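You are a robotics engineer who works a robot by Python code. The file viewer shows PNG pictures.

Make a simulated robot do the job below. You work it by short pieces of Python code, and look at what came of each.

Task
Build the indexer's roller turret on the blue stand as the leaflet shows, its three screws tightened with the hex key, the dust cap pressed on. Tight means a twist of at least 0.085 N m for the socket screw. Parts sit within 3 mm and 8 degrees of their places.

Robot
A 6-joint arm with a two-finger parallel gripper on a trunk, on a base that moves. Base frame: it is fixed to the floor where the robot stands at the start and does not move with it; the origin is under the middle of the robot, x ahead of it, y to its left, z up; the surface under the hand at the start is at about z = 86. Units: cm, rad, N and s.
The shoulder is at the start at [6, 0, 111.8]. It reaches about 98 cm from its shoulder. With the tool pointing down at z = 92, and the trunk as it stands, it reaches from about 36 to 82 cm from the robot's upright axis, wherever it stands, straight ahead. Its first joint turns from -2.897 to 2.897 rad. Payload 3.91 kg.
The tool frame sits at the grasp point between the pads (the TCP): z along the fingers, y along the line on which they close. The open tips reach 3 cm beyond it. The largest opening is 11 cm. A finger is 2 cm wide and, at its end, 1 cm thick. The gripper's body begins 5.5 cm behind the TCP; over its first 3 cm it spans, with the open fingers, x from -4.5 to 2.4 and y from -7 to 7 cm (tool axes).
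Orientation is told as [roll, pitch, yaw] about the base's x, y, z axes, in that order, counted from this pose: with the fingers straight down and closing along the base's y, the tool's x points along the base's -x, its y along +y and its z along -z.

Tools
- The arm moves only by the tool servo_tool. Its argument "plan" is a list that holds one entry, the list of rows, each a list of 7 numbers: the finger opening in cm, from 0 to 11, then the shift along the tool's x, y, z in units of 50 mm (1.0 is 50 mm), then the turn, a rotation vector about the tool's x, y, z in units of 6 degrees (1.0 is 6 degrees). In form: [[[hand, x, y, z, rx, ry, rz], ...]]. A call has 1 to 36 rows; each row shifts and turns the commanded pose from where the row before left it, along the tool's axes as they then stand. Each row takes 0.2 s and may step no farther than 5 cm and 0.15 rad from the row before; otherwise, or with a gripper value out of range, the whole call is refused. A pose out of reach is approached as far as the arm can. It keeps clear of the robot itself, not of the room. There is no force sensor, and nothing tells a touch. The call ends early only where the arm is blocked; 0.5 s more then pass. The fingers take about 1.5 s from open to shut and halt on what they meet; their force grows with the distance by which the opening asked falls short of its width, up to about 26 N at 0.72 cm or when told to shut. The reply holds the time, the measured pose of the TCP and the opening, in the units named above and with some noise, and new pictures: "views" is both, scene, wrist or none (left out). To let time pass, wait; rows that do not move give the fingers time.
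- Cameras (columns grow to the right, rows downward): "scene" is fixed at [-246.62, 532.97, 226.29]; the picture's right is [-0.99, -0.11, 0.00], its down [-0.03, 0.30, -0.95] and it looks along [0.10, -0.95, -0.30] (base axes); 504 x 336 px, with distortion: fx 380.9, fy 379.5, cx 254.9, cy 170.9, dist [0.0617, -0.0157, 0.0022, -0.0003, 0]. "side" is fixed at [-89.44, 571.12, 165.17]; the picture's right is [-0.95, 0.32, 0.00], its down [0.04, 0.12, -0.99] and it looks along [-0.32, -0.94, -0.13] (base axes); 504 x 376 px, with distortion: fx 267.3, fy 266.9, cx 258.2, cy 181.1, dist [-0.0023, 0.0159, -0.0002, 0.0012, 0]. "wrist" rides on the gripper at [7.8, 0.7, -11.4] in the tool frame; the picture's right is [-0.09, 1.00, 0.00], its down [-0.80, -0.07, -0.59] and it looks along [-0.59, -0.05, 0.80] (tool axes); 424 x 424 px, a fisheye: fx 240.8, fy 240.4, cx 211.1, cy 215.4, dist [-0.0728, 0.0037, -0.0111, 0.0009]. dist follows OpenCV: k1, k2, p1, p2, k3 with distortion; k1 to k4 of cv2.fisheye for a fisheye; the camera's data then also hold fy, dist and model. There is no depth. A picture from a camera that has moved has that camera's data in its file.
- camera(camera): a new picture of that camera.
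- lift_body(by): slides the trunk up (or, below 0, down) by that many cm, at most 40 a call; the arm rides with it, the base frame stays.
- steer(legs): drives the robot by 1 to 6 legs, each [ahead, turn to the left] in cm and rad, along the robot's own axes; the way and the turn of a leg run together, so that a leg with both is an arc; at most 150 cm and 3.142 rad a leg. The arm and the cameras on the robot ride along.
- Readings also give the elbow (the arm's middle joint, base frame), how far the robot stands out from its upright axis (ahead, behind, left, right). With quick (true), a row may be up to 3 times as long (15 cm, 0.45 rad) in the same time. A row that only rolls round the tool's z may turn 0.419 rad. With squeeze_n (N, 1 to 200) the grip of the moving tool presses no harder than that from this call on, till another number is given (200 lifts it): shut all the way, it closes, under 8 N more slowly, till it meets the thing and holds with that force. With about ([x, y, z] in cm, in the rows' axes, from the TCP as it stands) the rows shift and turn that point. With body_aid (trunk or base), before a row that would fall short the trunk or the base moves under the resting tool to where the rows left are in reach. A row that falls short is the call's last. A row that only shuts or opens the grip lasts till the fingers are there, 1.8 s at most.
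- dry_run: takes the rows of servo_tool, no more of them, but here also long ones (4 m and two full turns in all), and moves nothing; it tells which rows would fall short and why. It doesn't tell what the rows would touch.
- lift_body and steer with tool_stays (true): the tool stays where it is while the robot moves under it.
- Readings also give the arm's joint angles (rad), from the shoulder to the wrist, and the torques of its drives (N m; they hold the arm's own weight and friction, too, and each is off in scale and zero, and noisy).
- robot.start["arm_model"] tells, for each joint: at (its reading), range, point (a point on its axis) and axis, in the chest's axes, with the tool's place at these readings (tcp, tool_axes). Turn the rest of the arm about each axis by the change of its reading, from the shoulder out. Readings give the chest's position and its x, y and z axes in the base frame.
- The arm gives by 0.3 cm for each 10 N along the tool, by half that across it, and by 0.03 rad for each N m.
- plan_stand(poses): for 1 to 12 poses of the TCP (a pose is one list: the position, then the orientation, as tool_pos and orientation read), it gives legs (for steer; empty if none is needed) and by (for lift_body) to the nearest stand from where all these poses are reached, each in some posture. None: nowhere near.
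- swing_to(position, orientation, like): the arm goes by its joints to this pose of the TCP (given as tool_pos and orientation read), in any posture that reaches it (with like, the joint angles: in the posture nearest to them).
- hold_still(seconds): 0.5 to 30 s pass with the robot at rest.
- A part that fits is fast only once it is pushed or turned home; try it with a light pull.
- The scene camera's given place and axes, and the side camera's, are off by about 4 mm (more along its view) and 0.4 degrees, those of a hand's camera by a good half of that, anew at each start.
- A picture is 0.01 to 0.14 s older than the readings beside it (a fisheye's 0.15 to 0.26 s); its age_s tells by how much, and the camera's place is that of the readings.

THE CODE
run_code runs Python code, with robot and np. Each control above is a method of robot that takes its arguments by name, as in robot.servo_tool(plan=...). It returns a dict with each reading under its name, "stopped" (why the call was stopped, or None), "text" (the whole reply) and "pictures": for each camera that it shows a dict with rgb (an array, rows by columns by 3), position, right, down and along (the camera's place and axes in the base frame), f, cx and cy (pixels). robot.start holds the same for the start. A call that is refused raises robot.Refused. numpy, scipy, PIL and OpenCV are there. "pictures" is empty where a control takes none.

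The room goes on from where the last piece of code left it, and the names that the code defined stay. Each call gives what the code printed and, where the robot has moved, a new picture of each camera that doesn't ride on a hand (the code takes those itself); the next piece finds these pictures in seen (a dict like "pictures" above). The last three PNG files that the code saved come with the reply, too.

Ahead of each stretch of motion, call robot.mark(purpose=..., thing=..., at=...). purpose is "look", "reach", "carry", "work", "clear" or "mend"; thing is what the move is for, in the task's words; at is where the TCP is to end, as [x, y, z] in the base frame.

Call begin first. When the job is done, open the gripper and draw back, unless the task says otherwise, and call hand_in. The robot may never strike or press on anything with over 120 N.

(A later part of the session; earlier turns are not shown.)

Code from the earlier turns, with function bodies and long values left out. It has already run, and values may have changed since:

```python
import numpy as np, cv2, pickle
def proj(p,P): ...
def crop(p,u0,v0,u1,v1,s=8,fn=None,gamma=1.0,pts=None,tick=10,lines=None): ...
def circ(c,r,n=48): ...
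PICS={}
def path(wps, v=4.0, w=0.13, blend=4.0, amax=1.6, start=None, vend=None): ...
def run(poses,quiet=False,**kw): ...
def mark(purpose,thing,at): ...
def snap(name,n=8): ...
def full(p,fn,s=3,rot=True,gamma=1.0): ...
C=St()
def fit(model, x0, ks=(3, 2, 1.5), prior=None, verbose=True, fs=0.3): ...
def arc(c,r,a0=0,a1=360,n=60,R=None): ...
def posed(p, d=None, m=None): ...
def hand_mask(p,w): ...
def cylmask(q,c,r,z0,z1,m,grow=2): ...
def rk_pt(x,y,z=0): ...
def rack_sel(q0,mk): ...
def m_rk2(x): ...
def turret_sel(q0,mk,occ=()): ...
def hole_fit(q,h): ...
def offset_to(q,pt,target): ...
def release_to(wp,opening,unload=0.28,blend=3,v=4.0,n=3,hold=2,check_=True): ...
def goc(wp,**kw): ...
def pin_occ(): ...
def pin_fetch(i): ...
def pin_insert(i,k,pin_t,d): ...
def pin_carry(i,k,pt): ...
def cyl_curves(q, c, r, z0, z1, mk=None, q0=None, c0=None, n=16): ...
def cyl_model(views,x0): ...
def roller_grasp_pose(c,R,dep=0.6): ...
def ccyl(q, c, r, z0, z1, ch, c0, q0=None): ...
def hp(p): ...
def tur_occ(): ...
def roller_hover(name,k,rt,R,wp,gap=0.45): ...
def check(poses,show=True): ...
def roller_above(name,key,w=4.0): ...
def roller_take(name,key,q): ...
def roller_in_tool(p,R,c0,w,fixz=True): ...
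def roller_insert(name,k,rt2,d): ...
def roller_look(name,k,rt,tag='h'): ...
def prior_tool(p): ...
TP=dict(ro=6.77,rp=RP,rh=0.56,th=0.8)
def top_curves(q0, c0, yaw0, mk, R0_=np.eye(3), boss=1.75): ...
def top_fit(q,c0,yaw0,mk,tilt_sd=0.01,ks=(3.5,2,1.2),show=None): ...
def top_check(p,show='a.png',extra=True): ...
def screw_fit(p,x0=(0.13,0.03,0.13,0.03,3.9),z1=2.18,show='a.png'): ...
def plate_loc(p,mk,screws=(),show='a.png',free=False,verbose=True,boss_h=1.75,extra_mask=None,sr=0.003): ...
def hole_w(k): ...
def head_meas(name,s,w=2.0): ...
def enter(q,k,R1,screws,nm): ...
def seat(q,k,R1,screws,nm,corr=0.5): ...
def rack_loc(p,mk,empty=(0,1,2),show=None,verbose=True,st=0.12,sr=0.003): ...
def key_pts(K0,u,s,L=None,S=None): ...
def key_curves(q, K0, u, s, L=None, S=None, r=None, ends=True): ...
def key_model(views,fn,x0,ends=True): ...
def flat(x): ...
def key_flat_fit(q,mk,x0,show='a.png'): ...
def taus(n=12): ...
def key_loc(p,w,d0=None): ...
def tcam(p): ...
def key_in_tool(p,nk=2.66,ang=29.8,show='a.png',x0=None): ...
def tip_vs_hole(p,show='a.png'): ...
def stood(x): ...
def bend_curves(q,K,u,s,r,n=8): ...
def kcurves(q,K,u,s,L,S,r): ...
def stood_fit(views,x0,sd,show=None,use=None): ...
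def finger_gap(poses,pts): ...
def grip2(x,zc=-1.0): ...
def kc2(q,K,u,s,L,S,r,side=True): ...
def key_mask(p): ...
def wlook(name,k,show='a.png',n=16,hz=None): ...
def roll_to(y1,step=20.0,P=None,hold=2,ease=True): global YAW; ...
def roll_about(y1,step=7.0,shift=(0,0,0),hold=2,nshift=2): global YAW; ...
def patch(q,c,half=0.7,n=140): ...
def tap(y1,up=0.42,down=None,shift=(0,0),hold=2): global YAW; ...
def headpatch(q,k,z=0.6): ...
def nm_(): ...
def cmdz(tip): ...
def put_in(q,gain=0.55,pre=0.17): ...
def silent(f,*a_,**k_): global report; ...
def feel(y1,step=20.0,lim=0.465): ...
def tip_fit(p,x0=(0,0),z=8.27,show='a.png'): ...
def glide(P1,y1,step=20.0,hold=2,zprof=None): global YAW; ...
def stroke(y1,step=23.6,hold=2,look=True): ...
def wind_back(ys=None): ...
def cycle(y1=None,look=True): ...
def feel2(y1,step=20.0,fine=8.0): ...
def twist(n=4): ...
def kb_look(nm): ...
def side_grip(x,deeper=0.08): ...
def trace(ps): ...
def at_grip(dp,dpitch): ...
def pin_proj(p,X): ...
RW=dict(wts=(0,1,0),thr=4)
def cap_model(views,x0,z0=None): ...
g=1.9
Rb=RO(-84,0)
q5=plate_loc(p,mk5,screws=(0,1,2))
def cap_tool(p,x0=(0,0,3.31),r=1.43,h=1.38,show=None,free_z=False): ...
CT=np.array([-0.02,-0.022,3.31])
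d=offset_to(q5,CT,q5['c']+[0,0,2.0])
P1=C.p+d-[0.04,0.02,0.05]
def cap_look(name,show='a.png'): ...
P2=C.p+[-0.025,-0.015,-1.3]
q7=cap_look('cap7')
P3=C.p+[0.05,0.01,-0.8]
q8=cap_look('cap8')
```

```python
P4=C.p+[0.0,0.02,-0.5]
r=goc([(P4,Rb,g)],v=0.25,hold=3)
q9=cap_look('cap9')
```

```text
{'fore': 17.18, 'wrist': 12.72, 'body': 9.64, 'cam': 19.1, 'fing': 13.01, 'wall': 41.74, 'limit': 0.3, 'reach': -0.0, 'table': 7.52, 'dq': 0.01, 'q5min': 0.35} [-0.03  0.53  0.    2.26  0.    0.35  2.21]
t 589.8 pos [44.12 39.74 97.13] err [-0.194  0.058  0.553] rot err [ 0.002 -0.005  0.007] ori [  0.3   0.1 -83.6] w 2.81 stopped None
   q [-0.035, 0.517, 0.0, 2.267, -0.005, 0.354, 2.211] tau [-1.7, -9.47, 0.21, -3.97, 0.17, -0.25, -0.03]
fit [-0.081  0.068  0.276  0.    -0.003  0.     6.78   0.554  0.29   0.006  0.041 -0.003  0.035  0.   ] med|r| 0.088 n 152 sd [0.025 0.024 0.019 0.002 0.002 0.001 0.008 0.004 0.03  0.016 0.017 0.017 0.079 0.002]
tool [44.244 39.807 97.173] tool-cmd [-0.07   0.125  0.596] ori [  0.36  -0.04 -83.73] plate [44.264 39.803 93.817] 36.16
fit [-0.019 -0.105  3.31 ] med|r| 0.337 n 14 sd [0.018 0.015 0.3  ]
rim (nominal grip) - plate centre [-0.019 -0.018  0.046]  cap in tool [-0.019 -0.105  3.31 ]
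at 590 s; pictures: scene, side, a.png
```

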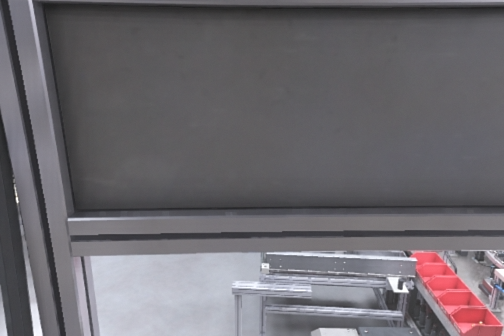

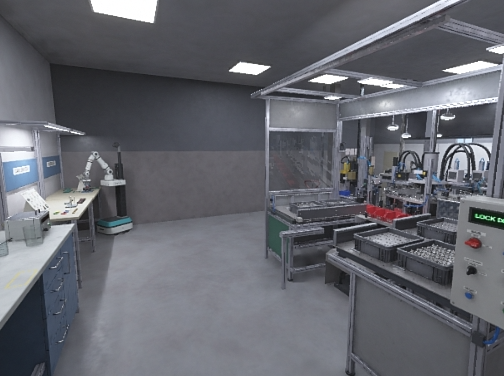

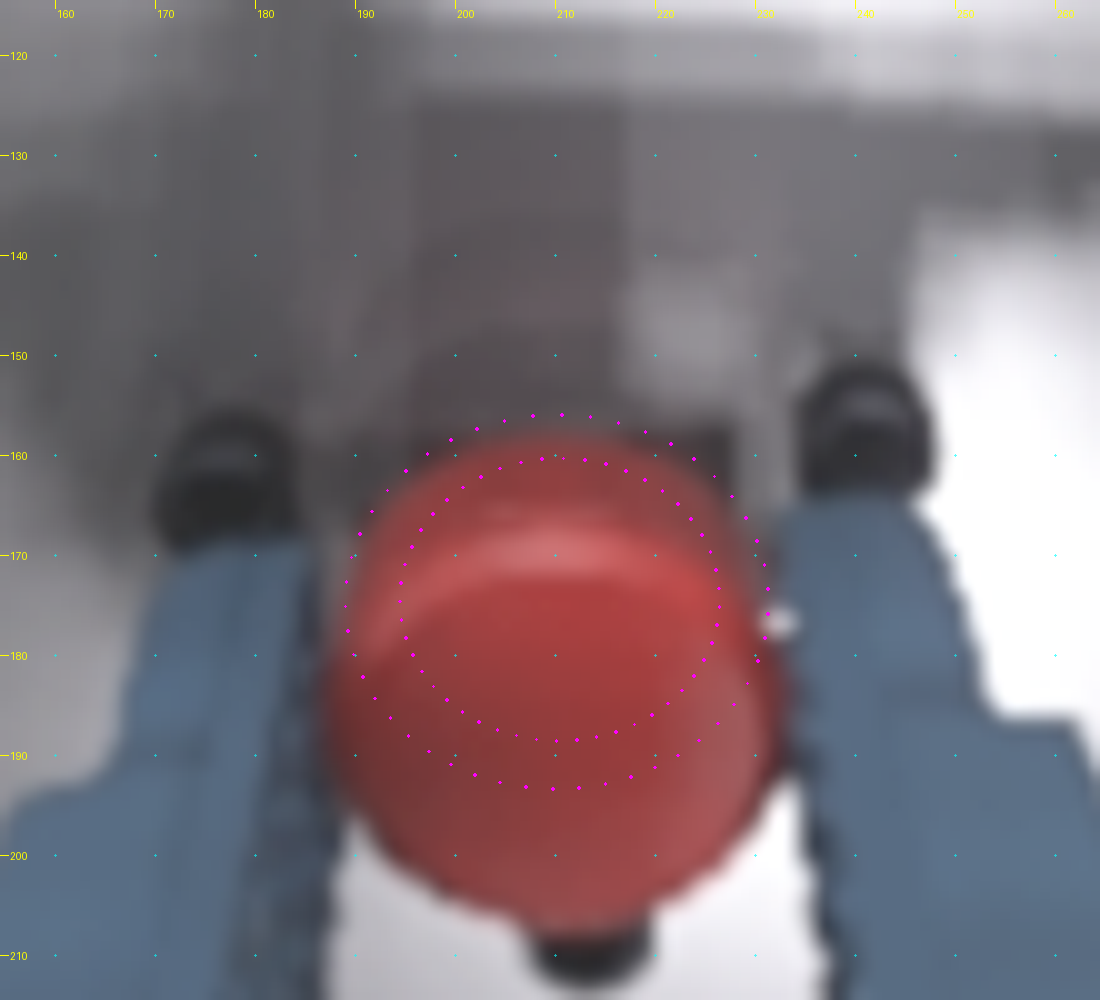

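```python
def cap_world(q,z0=0.33,r=1.43,h=1.38,show=None,span=(65,60),freexy=0.02):
    c=q['c']; cam=q['position']; az=np.degrees(np.arctan2(cam[1]-c[1],cam[0]-c[0]))
    def m(x):
        A,B=arc(c+x[:3],x[3],az-span[0],az+span[0],24); A2,B2=arc(c+x[:3]+[0,0,h],x[3],az+180-span[1],az+180+span[1],24)
        return [(q,A,B,RW),(q,A2,B2,RW)]
    x=fit(m,np.array([0,0,z0,r]),ks=(2.5,1.5,1.0),prior=lambda x:0.3*np.array([x[0]/0.05,x[1]/freexy*10,(x[3]-r)/0.02]))
    if show:
        u=proj(q,(c+[0,0,1.0])[None])[0].astype(int); crop(q,u[0]-45,u[1]-45,u[0]+45,u[1]+45,10,show,gamma=0.8,pts=np.concatenate([m_[1] for m_ in m(x)]))
    return x
for q_,z in [(q7,0.7),(q8,0.33),(q9,0.33)]:
    cap_world(q_,z,show='a.png')
# displacement in the grip
import cv2
def redc(p):
    a=p['rgb'].astype(float); s=(a[...,0]-0.5*(a[...,1]+a[...,2]))[140:225,175:245]; m=np.clip((s-15)/30,0,1); yy,xx=np.mgrid[140:225,175:245]
    return (m*xx).sum()/m.sum(),(m*yy).sum()/m.sum(),m.sum()
for n in ['cap4','cap5','cap6','cap7','cap8','cap9']: print(n,np.round(redc(PICS[n]),2))
tc=tcam(PICS['cap9']); print(proj(tc,np.array([[0,0,2.6],[0,0,2.3]])))
```

```text
fit [-0.083  0.     0.731  1.435] med|r| 0.162 n 37 sd [0.009 0.002 0.017 0.008]
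fit [-0.026 -0.     0.454  1.4  ] med|r| 0.127 n 35 sd [0.009 0.002 0.012 0.005]
fit [-0.014 -0.     0.412  1.424] med|r| 0.121 n 30 sd [0.01  0.002 0.017 0.009]
cap4 [ 210.22  180.47 1823.72]
cap5 [ 210.32  179.9  1729.03]
cap6 [ 210.23  180.05 1719.25]
cap7 [ 210.32  179.87 1733.62]
cap8 [ 210.19  180.04 1749.1 ]
cap9 [ 210.23  182.68 1814.75]
[[210.479 179.987]
 [210.469 182.174]]
at 590 s; pictures: a.png
```

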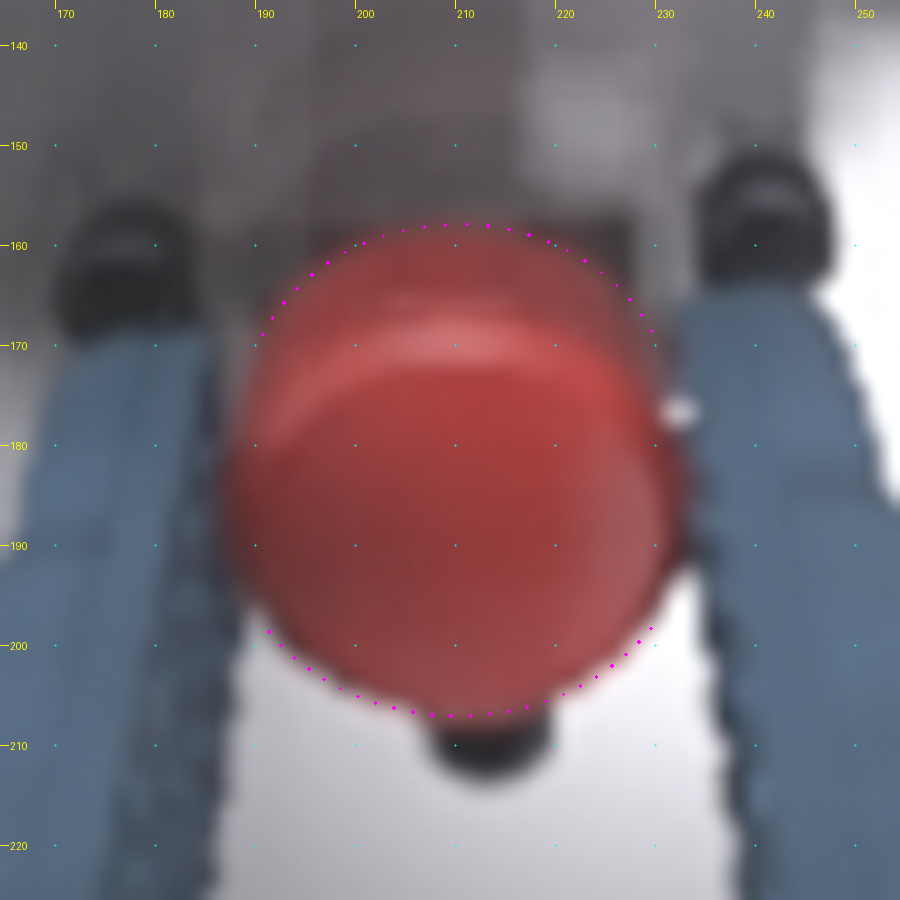

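```python
mark('work','dust cap',C.p+[0,0,1.1])
r=goc([(C.p+[0,0,0.6],Rb,g)],v=0.3,hold=0)
r=run([(C.p,Rb,g)]*2+path([(C.p+[0,0,0.55],Rb,g)],v=0.2)+[(C.p+[0,0,0.55],Rb,g)]*3,squeeze_n=9)
q10=cap_look('cap10',show=None)
print(np.round(redc(PICS['cap10']),2))
cap_world(q10,0.4,show='a.png')
```

```text
{'fore': 17.25, 'wrist': 12.78, 'body': 9.66, 'cam': 19.15, 'fing': 13.03, 'wall': 41.74, 'limit': 0.3, 'reach': -0.0, 'table': 7.72, 'dq': 0.01, 'q5min': 0.35} [-0.03  0.52  0.    2.26 -0.    0.36  2.21]
t 590.6 pos [44.12 39.74 97.13] err [-0.194  0.058 -0.047] rot err [-0.    -0.005  0.007] ori [  0.3  -0.1 -83.6] w 2.81 stopped None
   q [-0.035, 0.515, 0.0, 2.269, -0.007, 0.356, 2.213] tau [-2.43, -14.14, 0.13, -6.63, 0.13, -0.24, 0.05]
t 592.3 pos [44.06 39.69 97.52] err [-0.254  0.008 -0.207] rot err [-0.002  0.005  0.009] ori [ -0.3  -0.1 -83.5] w 2.88 stopped None
   q [-0.031, 0.508, 0.0, 2.265, 0.005, 0.374, 2.199] tau [-0.34, -16.72, 0.27, -7.56, -0.05, 0.0, -0.06]
fit [-0.023  0.08  -0.126  0.    -0.    -0.001  6.783  0.554  0.29   0.009  0.029 -0.    -0.013  0.   ] med|r| 0.099 n 168 sd [0.023 0.021 0.017 0.002 0.002 0.001 0.007 0.004 0.03  0.015 0.016 0.017 0.07  0.002]
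tool [44.266 39.815 97.525] tool-cmd [-0.048  0.133 -0.202] ori [ -0.18  -0.04 -83.75] plate [44.267 39.791 93.82 ] 36.11
fit [-0.036 -0.012  3.31 ] med|r| 0.231 n 28 sd [0.01  0.013 0.3  ]
rim (nominal grip) - plate centre [-0.031 -0.002  0.396]  cap in tool [-0.036 -0.012  3.31 ]
[ 210.46  180.28 1722.42]
fit [-0.015 -0.     0.438  1.413] med|r| 0.171 n 35 sd [0.012 0.002 0.015 0.007]
at 592 s; pictures: scene, side, a.png
```

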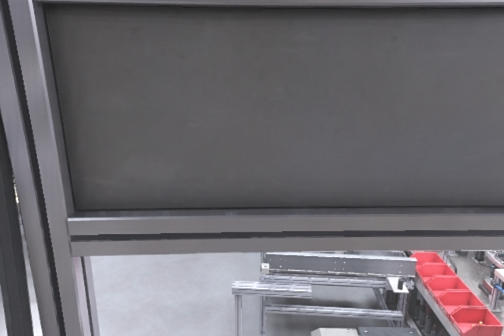

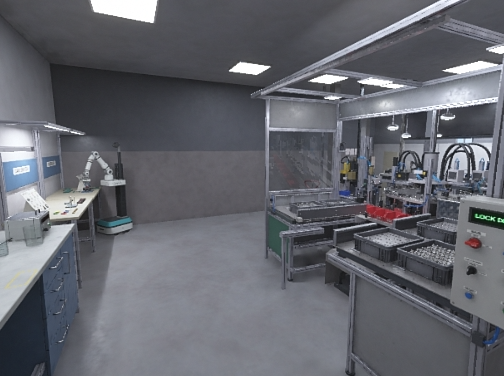

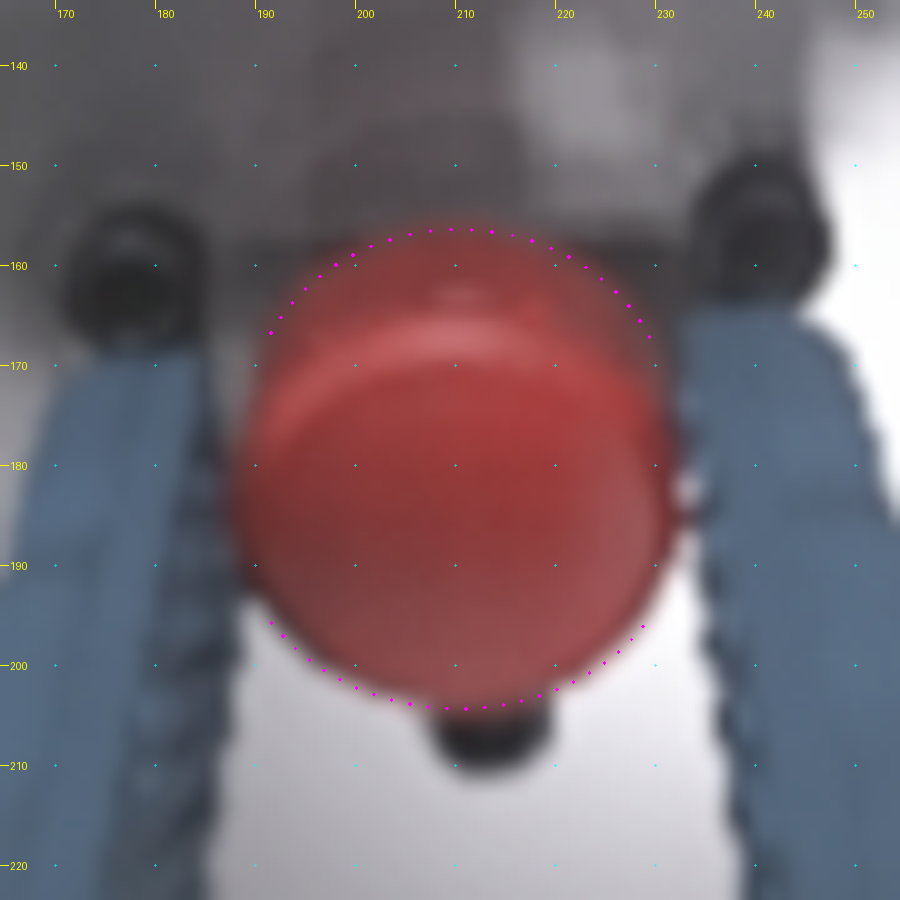

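```python
Pend=np.array([43.5,50.0,108.0])
mark('clear','dust cap',Pend)
pre=[(C.p,Rb,4.6)]*2
ps=path([(C.p+[0,0,4.0],Rb,5.5),(Pend,Rb,8.0)],v=3.5,blend=3,start=(C.p,Rb,4.6))
w=check(ps)
r=run(pre+ps+[ps[-1]]*3,squeeze_n=200)
p=snap('final1'); qf=posed(p); full(p,'c.png')
u=proj(qf,(TP['c']+[0,0,-1.5])[None])[0].astype(int); print(u)
crop(qf,u[0]-80,u[1]-70,u[0]+80,u[1]+70,7,'a.png',gamma=0.9)
```

```text
{'fore': 17.99, 'wrist': 13.38, 'body': 9.97, 'cam': 19.72, 'fing': 12.94, 'wall': 41.46, 'limit': 0.3, 'reach': -0.0, 'table': 9.63, 'dq': 0.07, 'q5min': 0.4} [-0.2   0.4   0.    2.01  0.    0.74  2.38]
t 595.3 pos [ 43.18  50.14 107.82] err [-0.32  0.14 -0.18] rot err [-0.002 -0.005  0.007] ori [  0.3  -0.2 -83.6] w 7.95 stopped None
   q [-0.215, 0.4, 0.0, 2.009, -0.005, 0.731, 2.389] tau [-1.09, -14.45, 0.23, -8.09, 0.11, 0.1, -0.11]
[214 202]
at 595 s; pictures: scene, side, c.png, a.png
```

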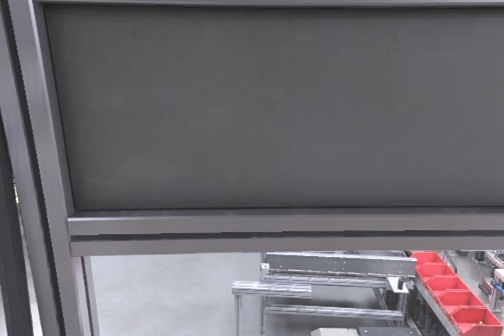

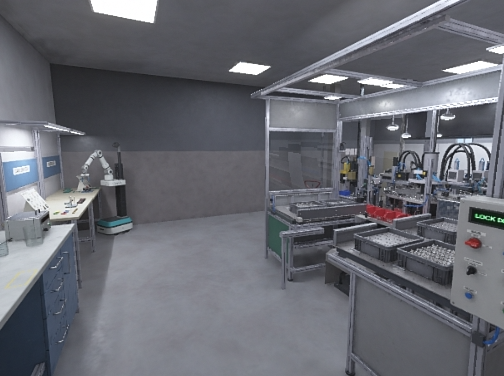

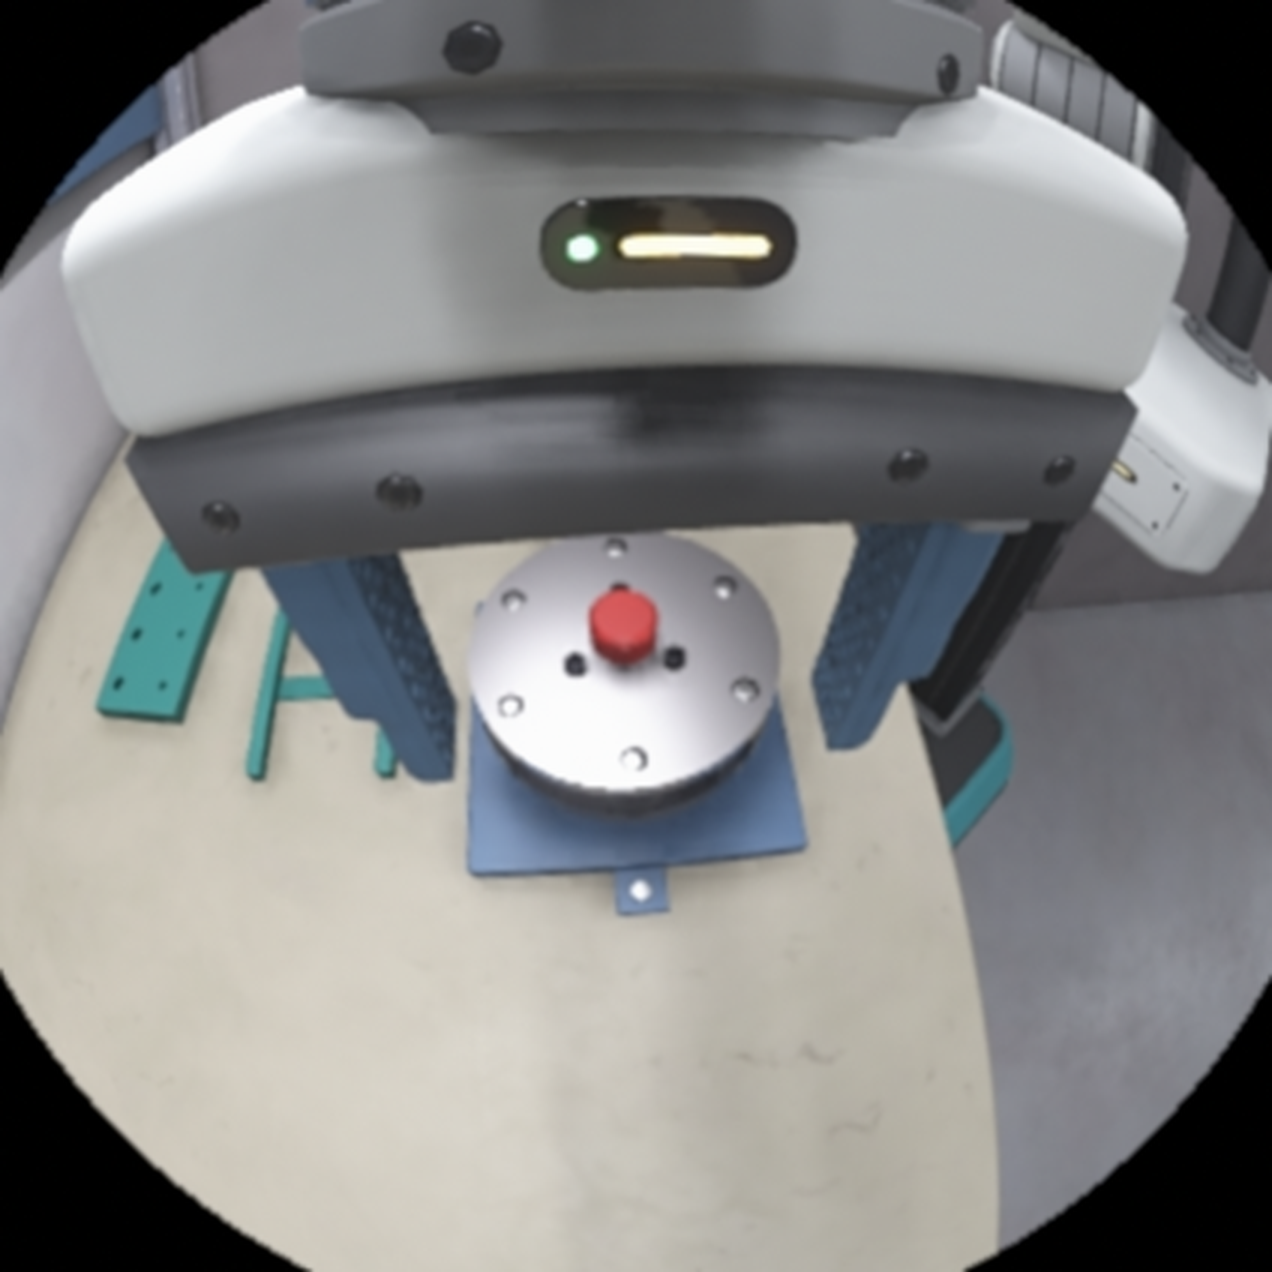

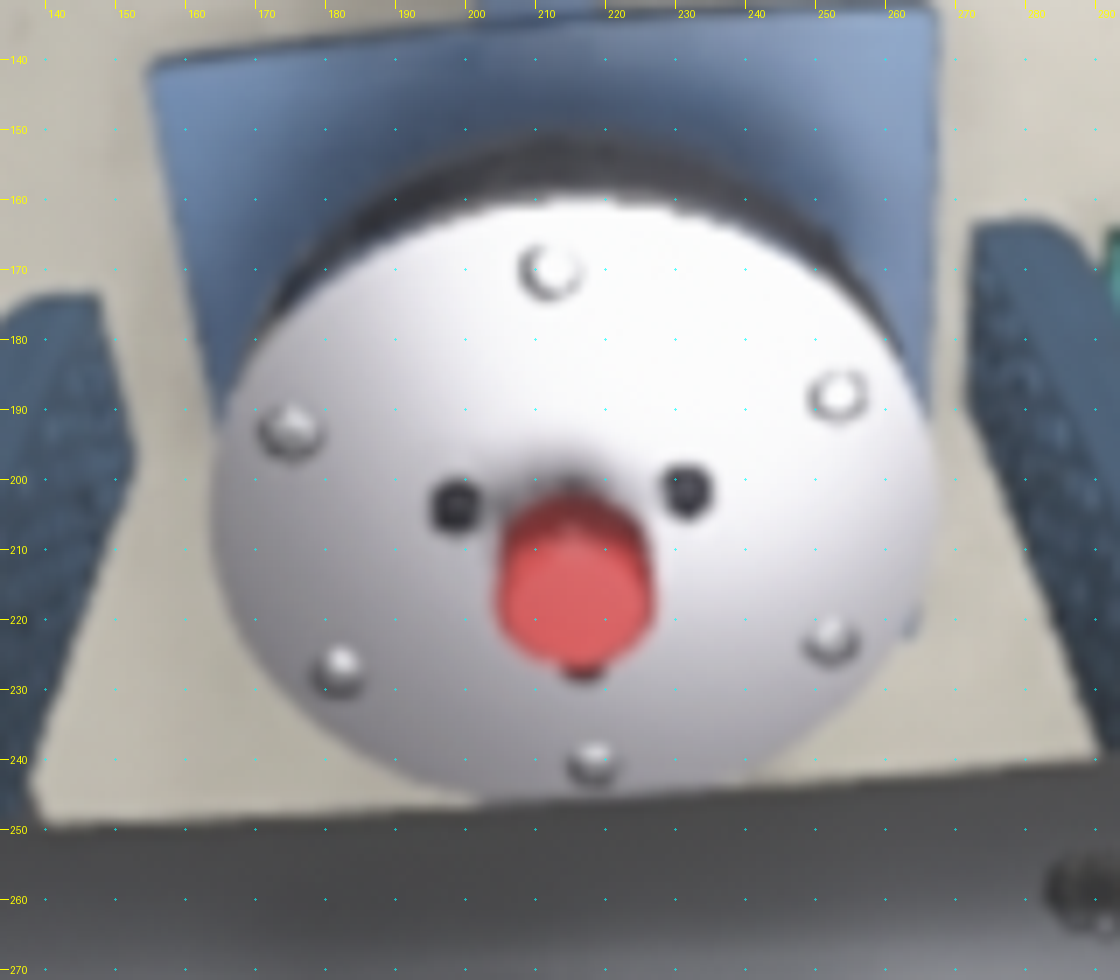

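```python
print(list(PICS.keys()))
p=PICS['final1']; w=C.r['gripper_width']
qf=plate_loc(p,cylmask(posed(p),TP['c'],1.6,93.8,95.9,hand_mask(p,w),1),screws=(0,1,2),show=None)
cap_world(qf,0.4,show='a.png')
```

```text
['s0', 'leaf1', 'over1', 'ring1', 'ring2', 'ring3', 'hub1', 'hub2', 'hub3', 'hub4', 'hub5', 'pl1', 'pl2', 'pl3', 'pl4', 'pl5', 'pl6', 'pl7', 'pl8', 'pl9', 'pl10', 'pl11', 'b1', 'rk1', 'pin0a', 'pin0b', 'pin0c', 'pin0d', 'pin0e', 'pin0f', 'pin1a', 'pin1b', 'pin1c', 'pin1e', 'pin2a', 'pin2b', 'pin2c', 'pin2e', 'pin3a', 'pin3b', 'pin3c', 'pin3e', 'pin4a', 'pin4b', 'pin4c', 'pin4e', 'pin5a', 'pin5b', 'pin5c', 'pin5e', 'ra_a', 'ra_b', 'ra_c', 'roller 1h', 'roller 1i', 'roller 1j', 'rb_a', 'roller 2g', 'roller 2h', 'roller 2i', 'roller 2j', 'rc_a', 'roller 3g', 'roller 3h', 'roller 3i', 'roller 3j', 're_a', 'roller 4g', 'roller 4h', 'roller 4i', 'roller 4j', 'rf_a', 'roller 5g', 'roller 5h', 'roller 5i', 'roller 5j', 'rd_a', 'roller 6g', 'roller 6h', 'roller 6i', 'roller 6j', 'tp1', 'tp2', 'tp3', 'tp4', 'tp5', 'tp6', 'sc1a', 'sc1b', 'sc1c', 'sc1d', 'sc1e', 'sc1f', 'sc2a', 'sc2b', 'sc2c', 'sc2d', 'sc2e', 'sc2f', 'sc3a', 'sc3b', 'sc3c', 'sc3d', 'sc3e', 'sc3f', 'k1', 'k2', 'k3', 'k4', 'k5', 'k6', 'k7', 'k8', 'k9', 'k10', 'k11', 'k12', 'k13', 'k14', 'k15', 'k16', 'k17', 'k18', 'w1', 'w2', 'w3', 'w4', 'w5', 'w6', 'w7', 'w8', 'w9', 'w9b', 'w10', 'w11', 'w12', 'w13', 'w14', 'w15', 'w16', 'w18', 'w19', 'w20', 'w21', 'w22', 'w23', 'w24', 'w25', 'w26', 'w27', 'w28', 'w29', 'w30', 'w31', 'w32', 'w33', 'kt1', 'kt2', 'w34', 'w35', 'w36', 'w37', 'w38', 'w39', 'w40', 'w41', 'w42', 'w43', 'w44', 'w45', 'w46', 'w47', 'w48', 'w49', 'w50', 'w51', 'w52', 'w53', 'w54', 'w55', 'w56', 'w57', 'w58', 'w59', 'w60', 'w61', 'w62', 'w63', 'w64', 'w65', 'w66', 'w67', 'w68', 'w69', 'w70', 'w71',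 'w72', 'w73', 'kb1', 'kb2', 'kb3', 'kb4', 'kb5', 'kb6', 'kb7', 'kb8', 'kb9', 'kb10', 'cap1', 'cap2', 'cap3', 'cap4', 'cap5', 'cap6', 'cap7', 'cap8', 'cap9', 'cap10', 'final1']
fit [-0.064 -0.138  0.054  0.001 -0.002  0.003  6.817  0.583  0.29   0.054 -0.201  0.008 -0.079  0.   ] med|r| 0.129 n 199 sd [0.065 0.048 0.039 0.002 0.003 0.002 0.013 0.008 0.03  0.022 0.024 0.024 0.132 0.002]
tool [ 43.352  49.967 108.029] tool-cmd [-0.148 -0.033  0.029] ori [  0.28  -0.11 -83.62] plate [44.312 39.561 93.828] 36.04
fit [-0.018 -0.     0.482  1.409] med|r| 0.114 n 45 sd [0.013 0.002 0.017 0.009]
at 595 s; pictures: a.png
```

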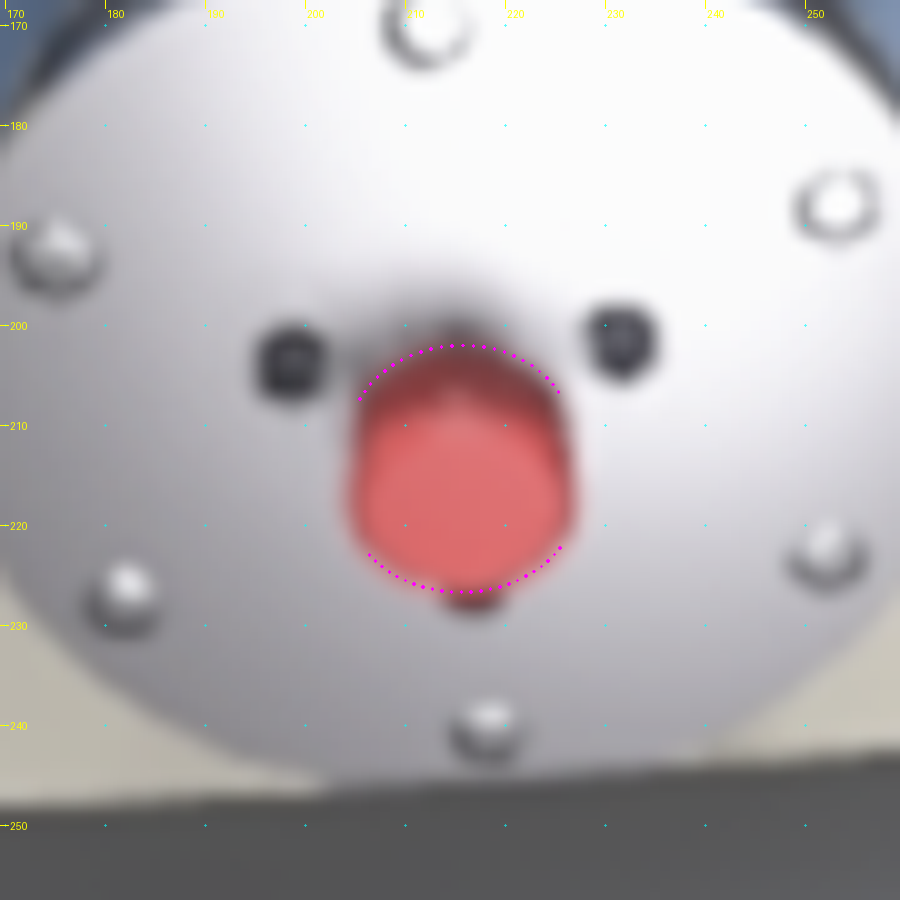

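```python
full(PICS['leaf1'],'a.png')
full(PICS['cap1'],'b.png')
```

```text
at 595 s; pictures: a.png, b.png
```

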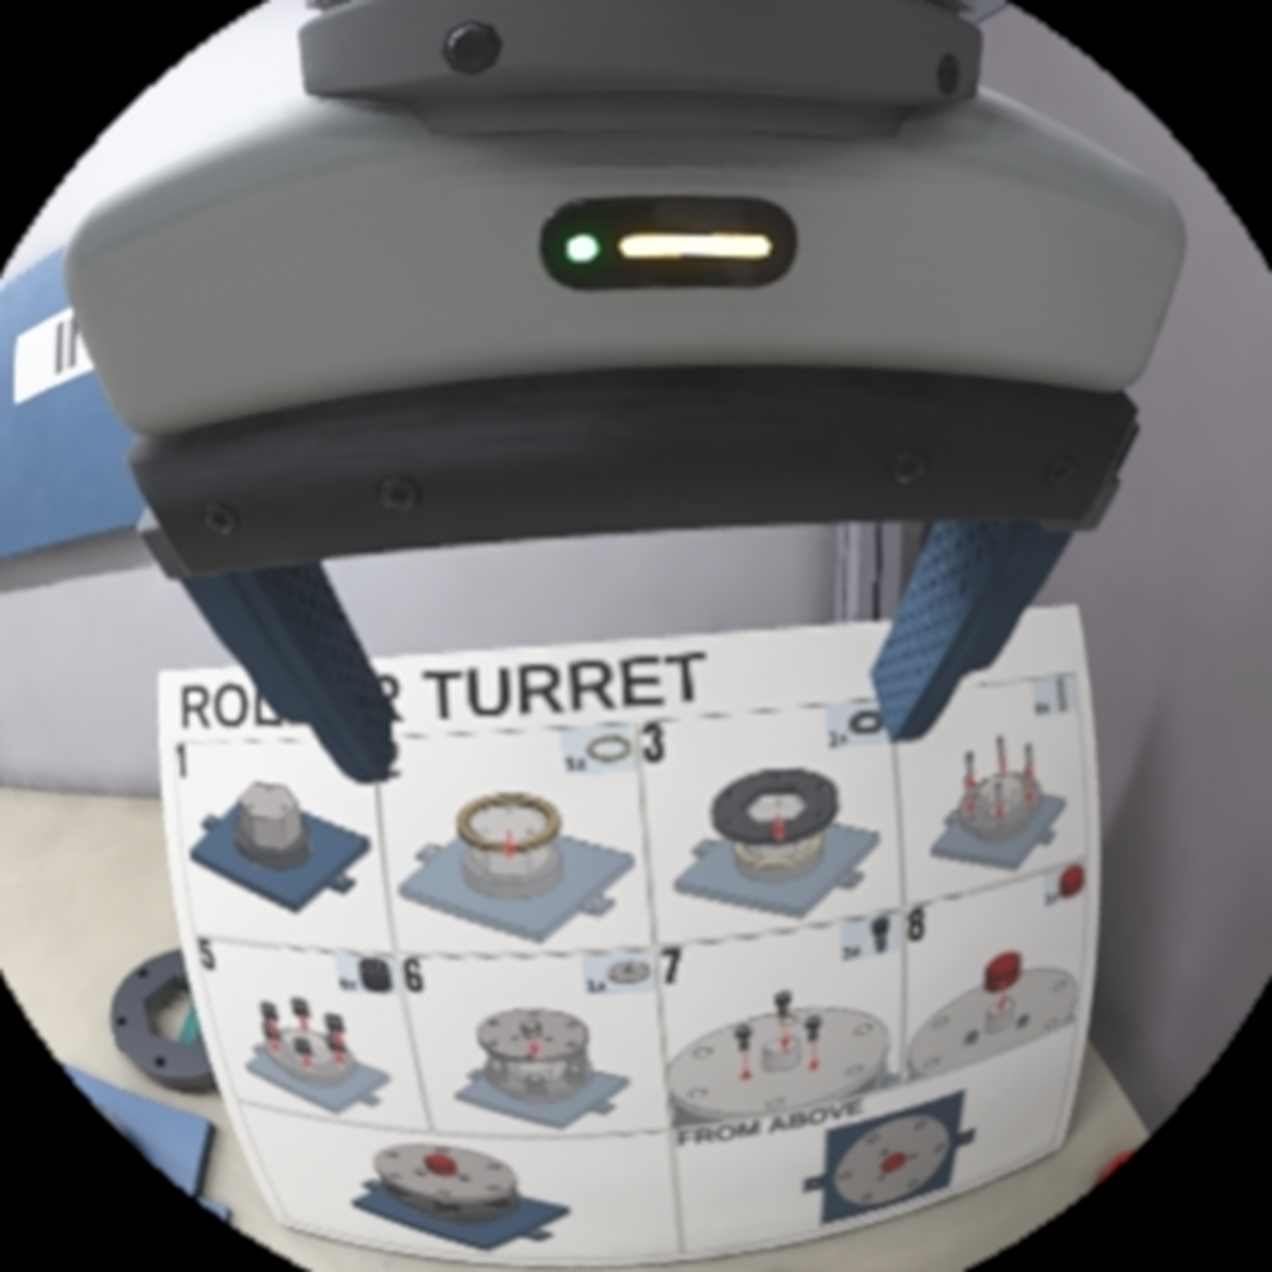

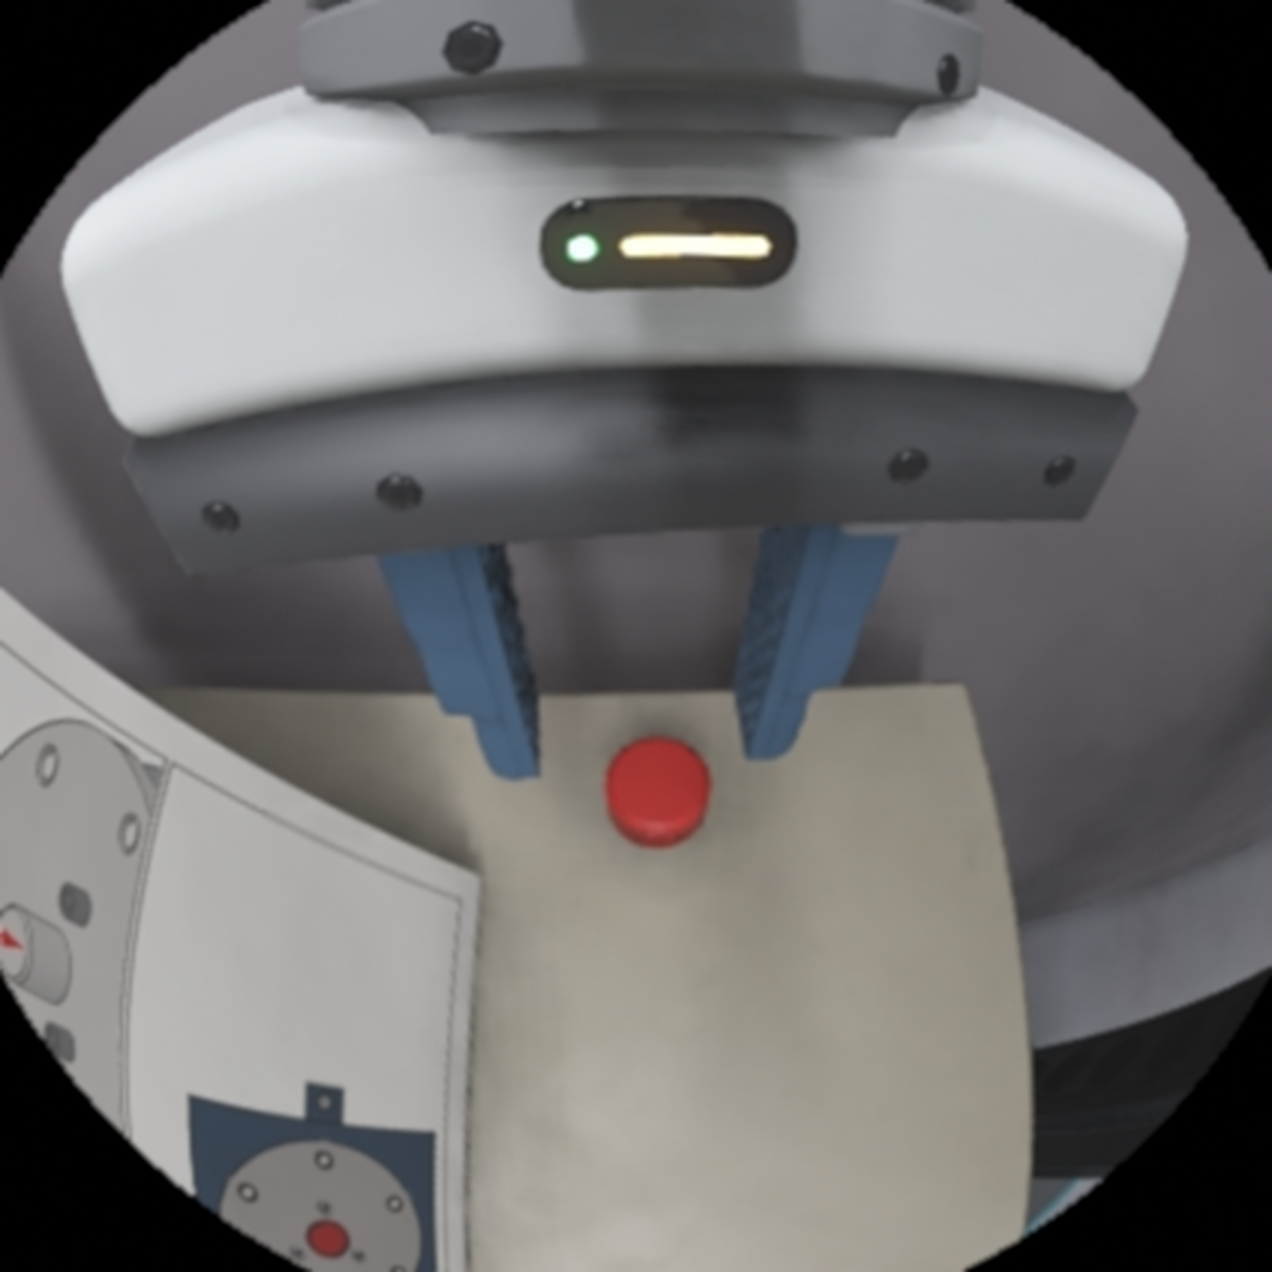

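Request:
hand_in()

```text
Handed in.
```

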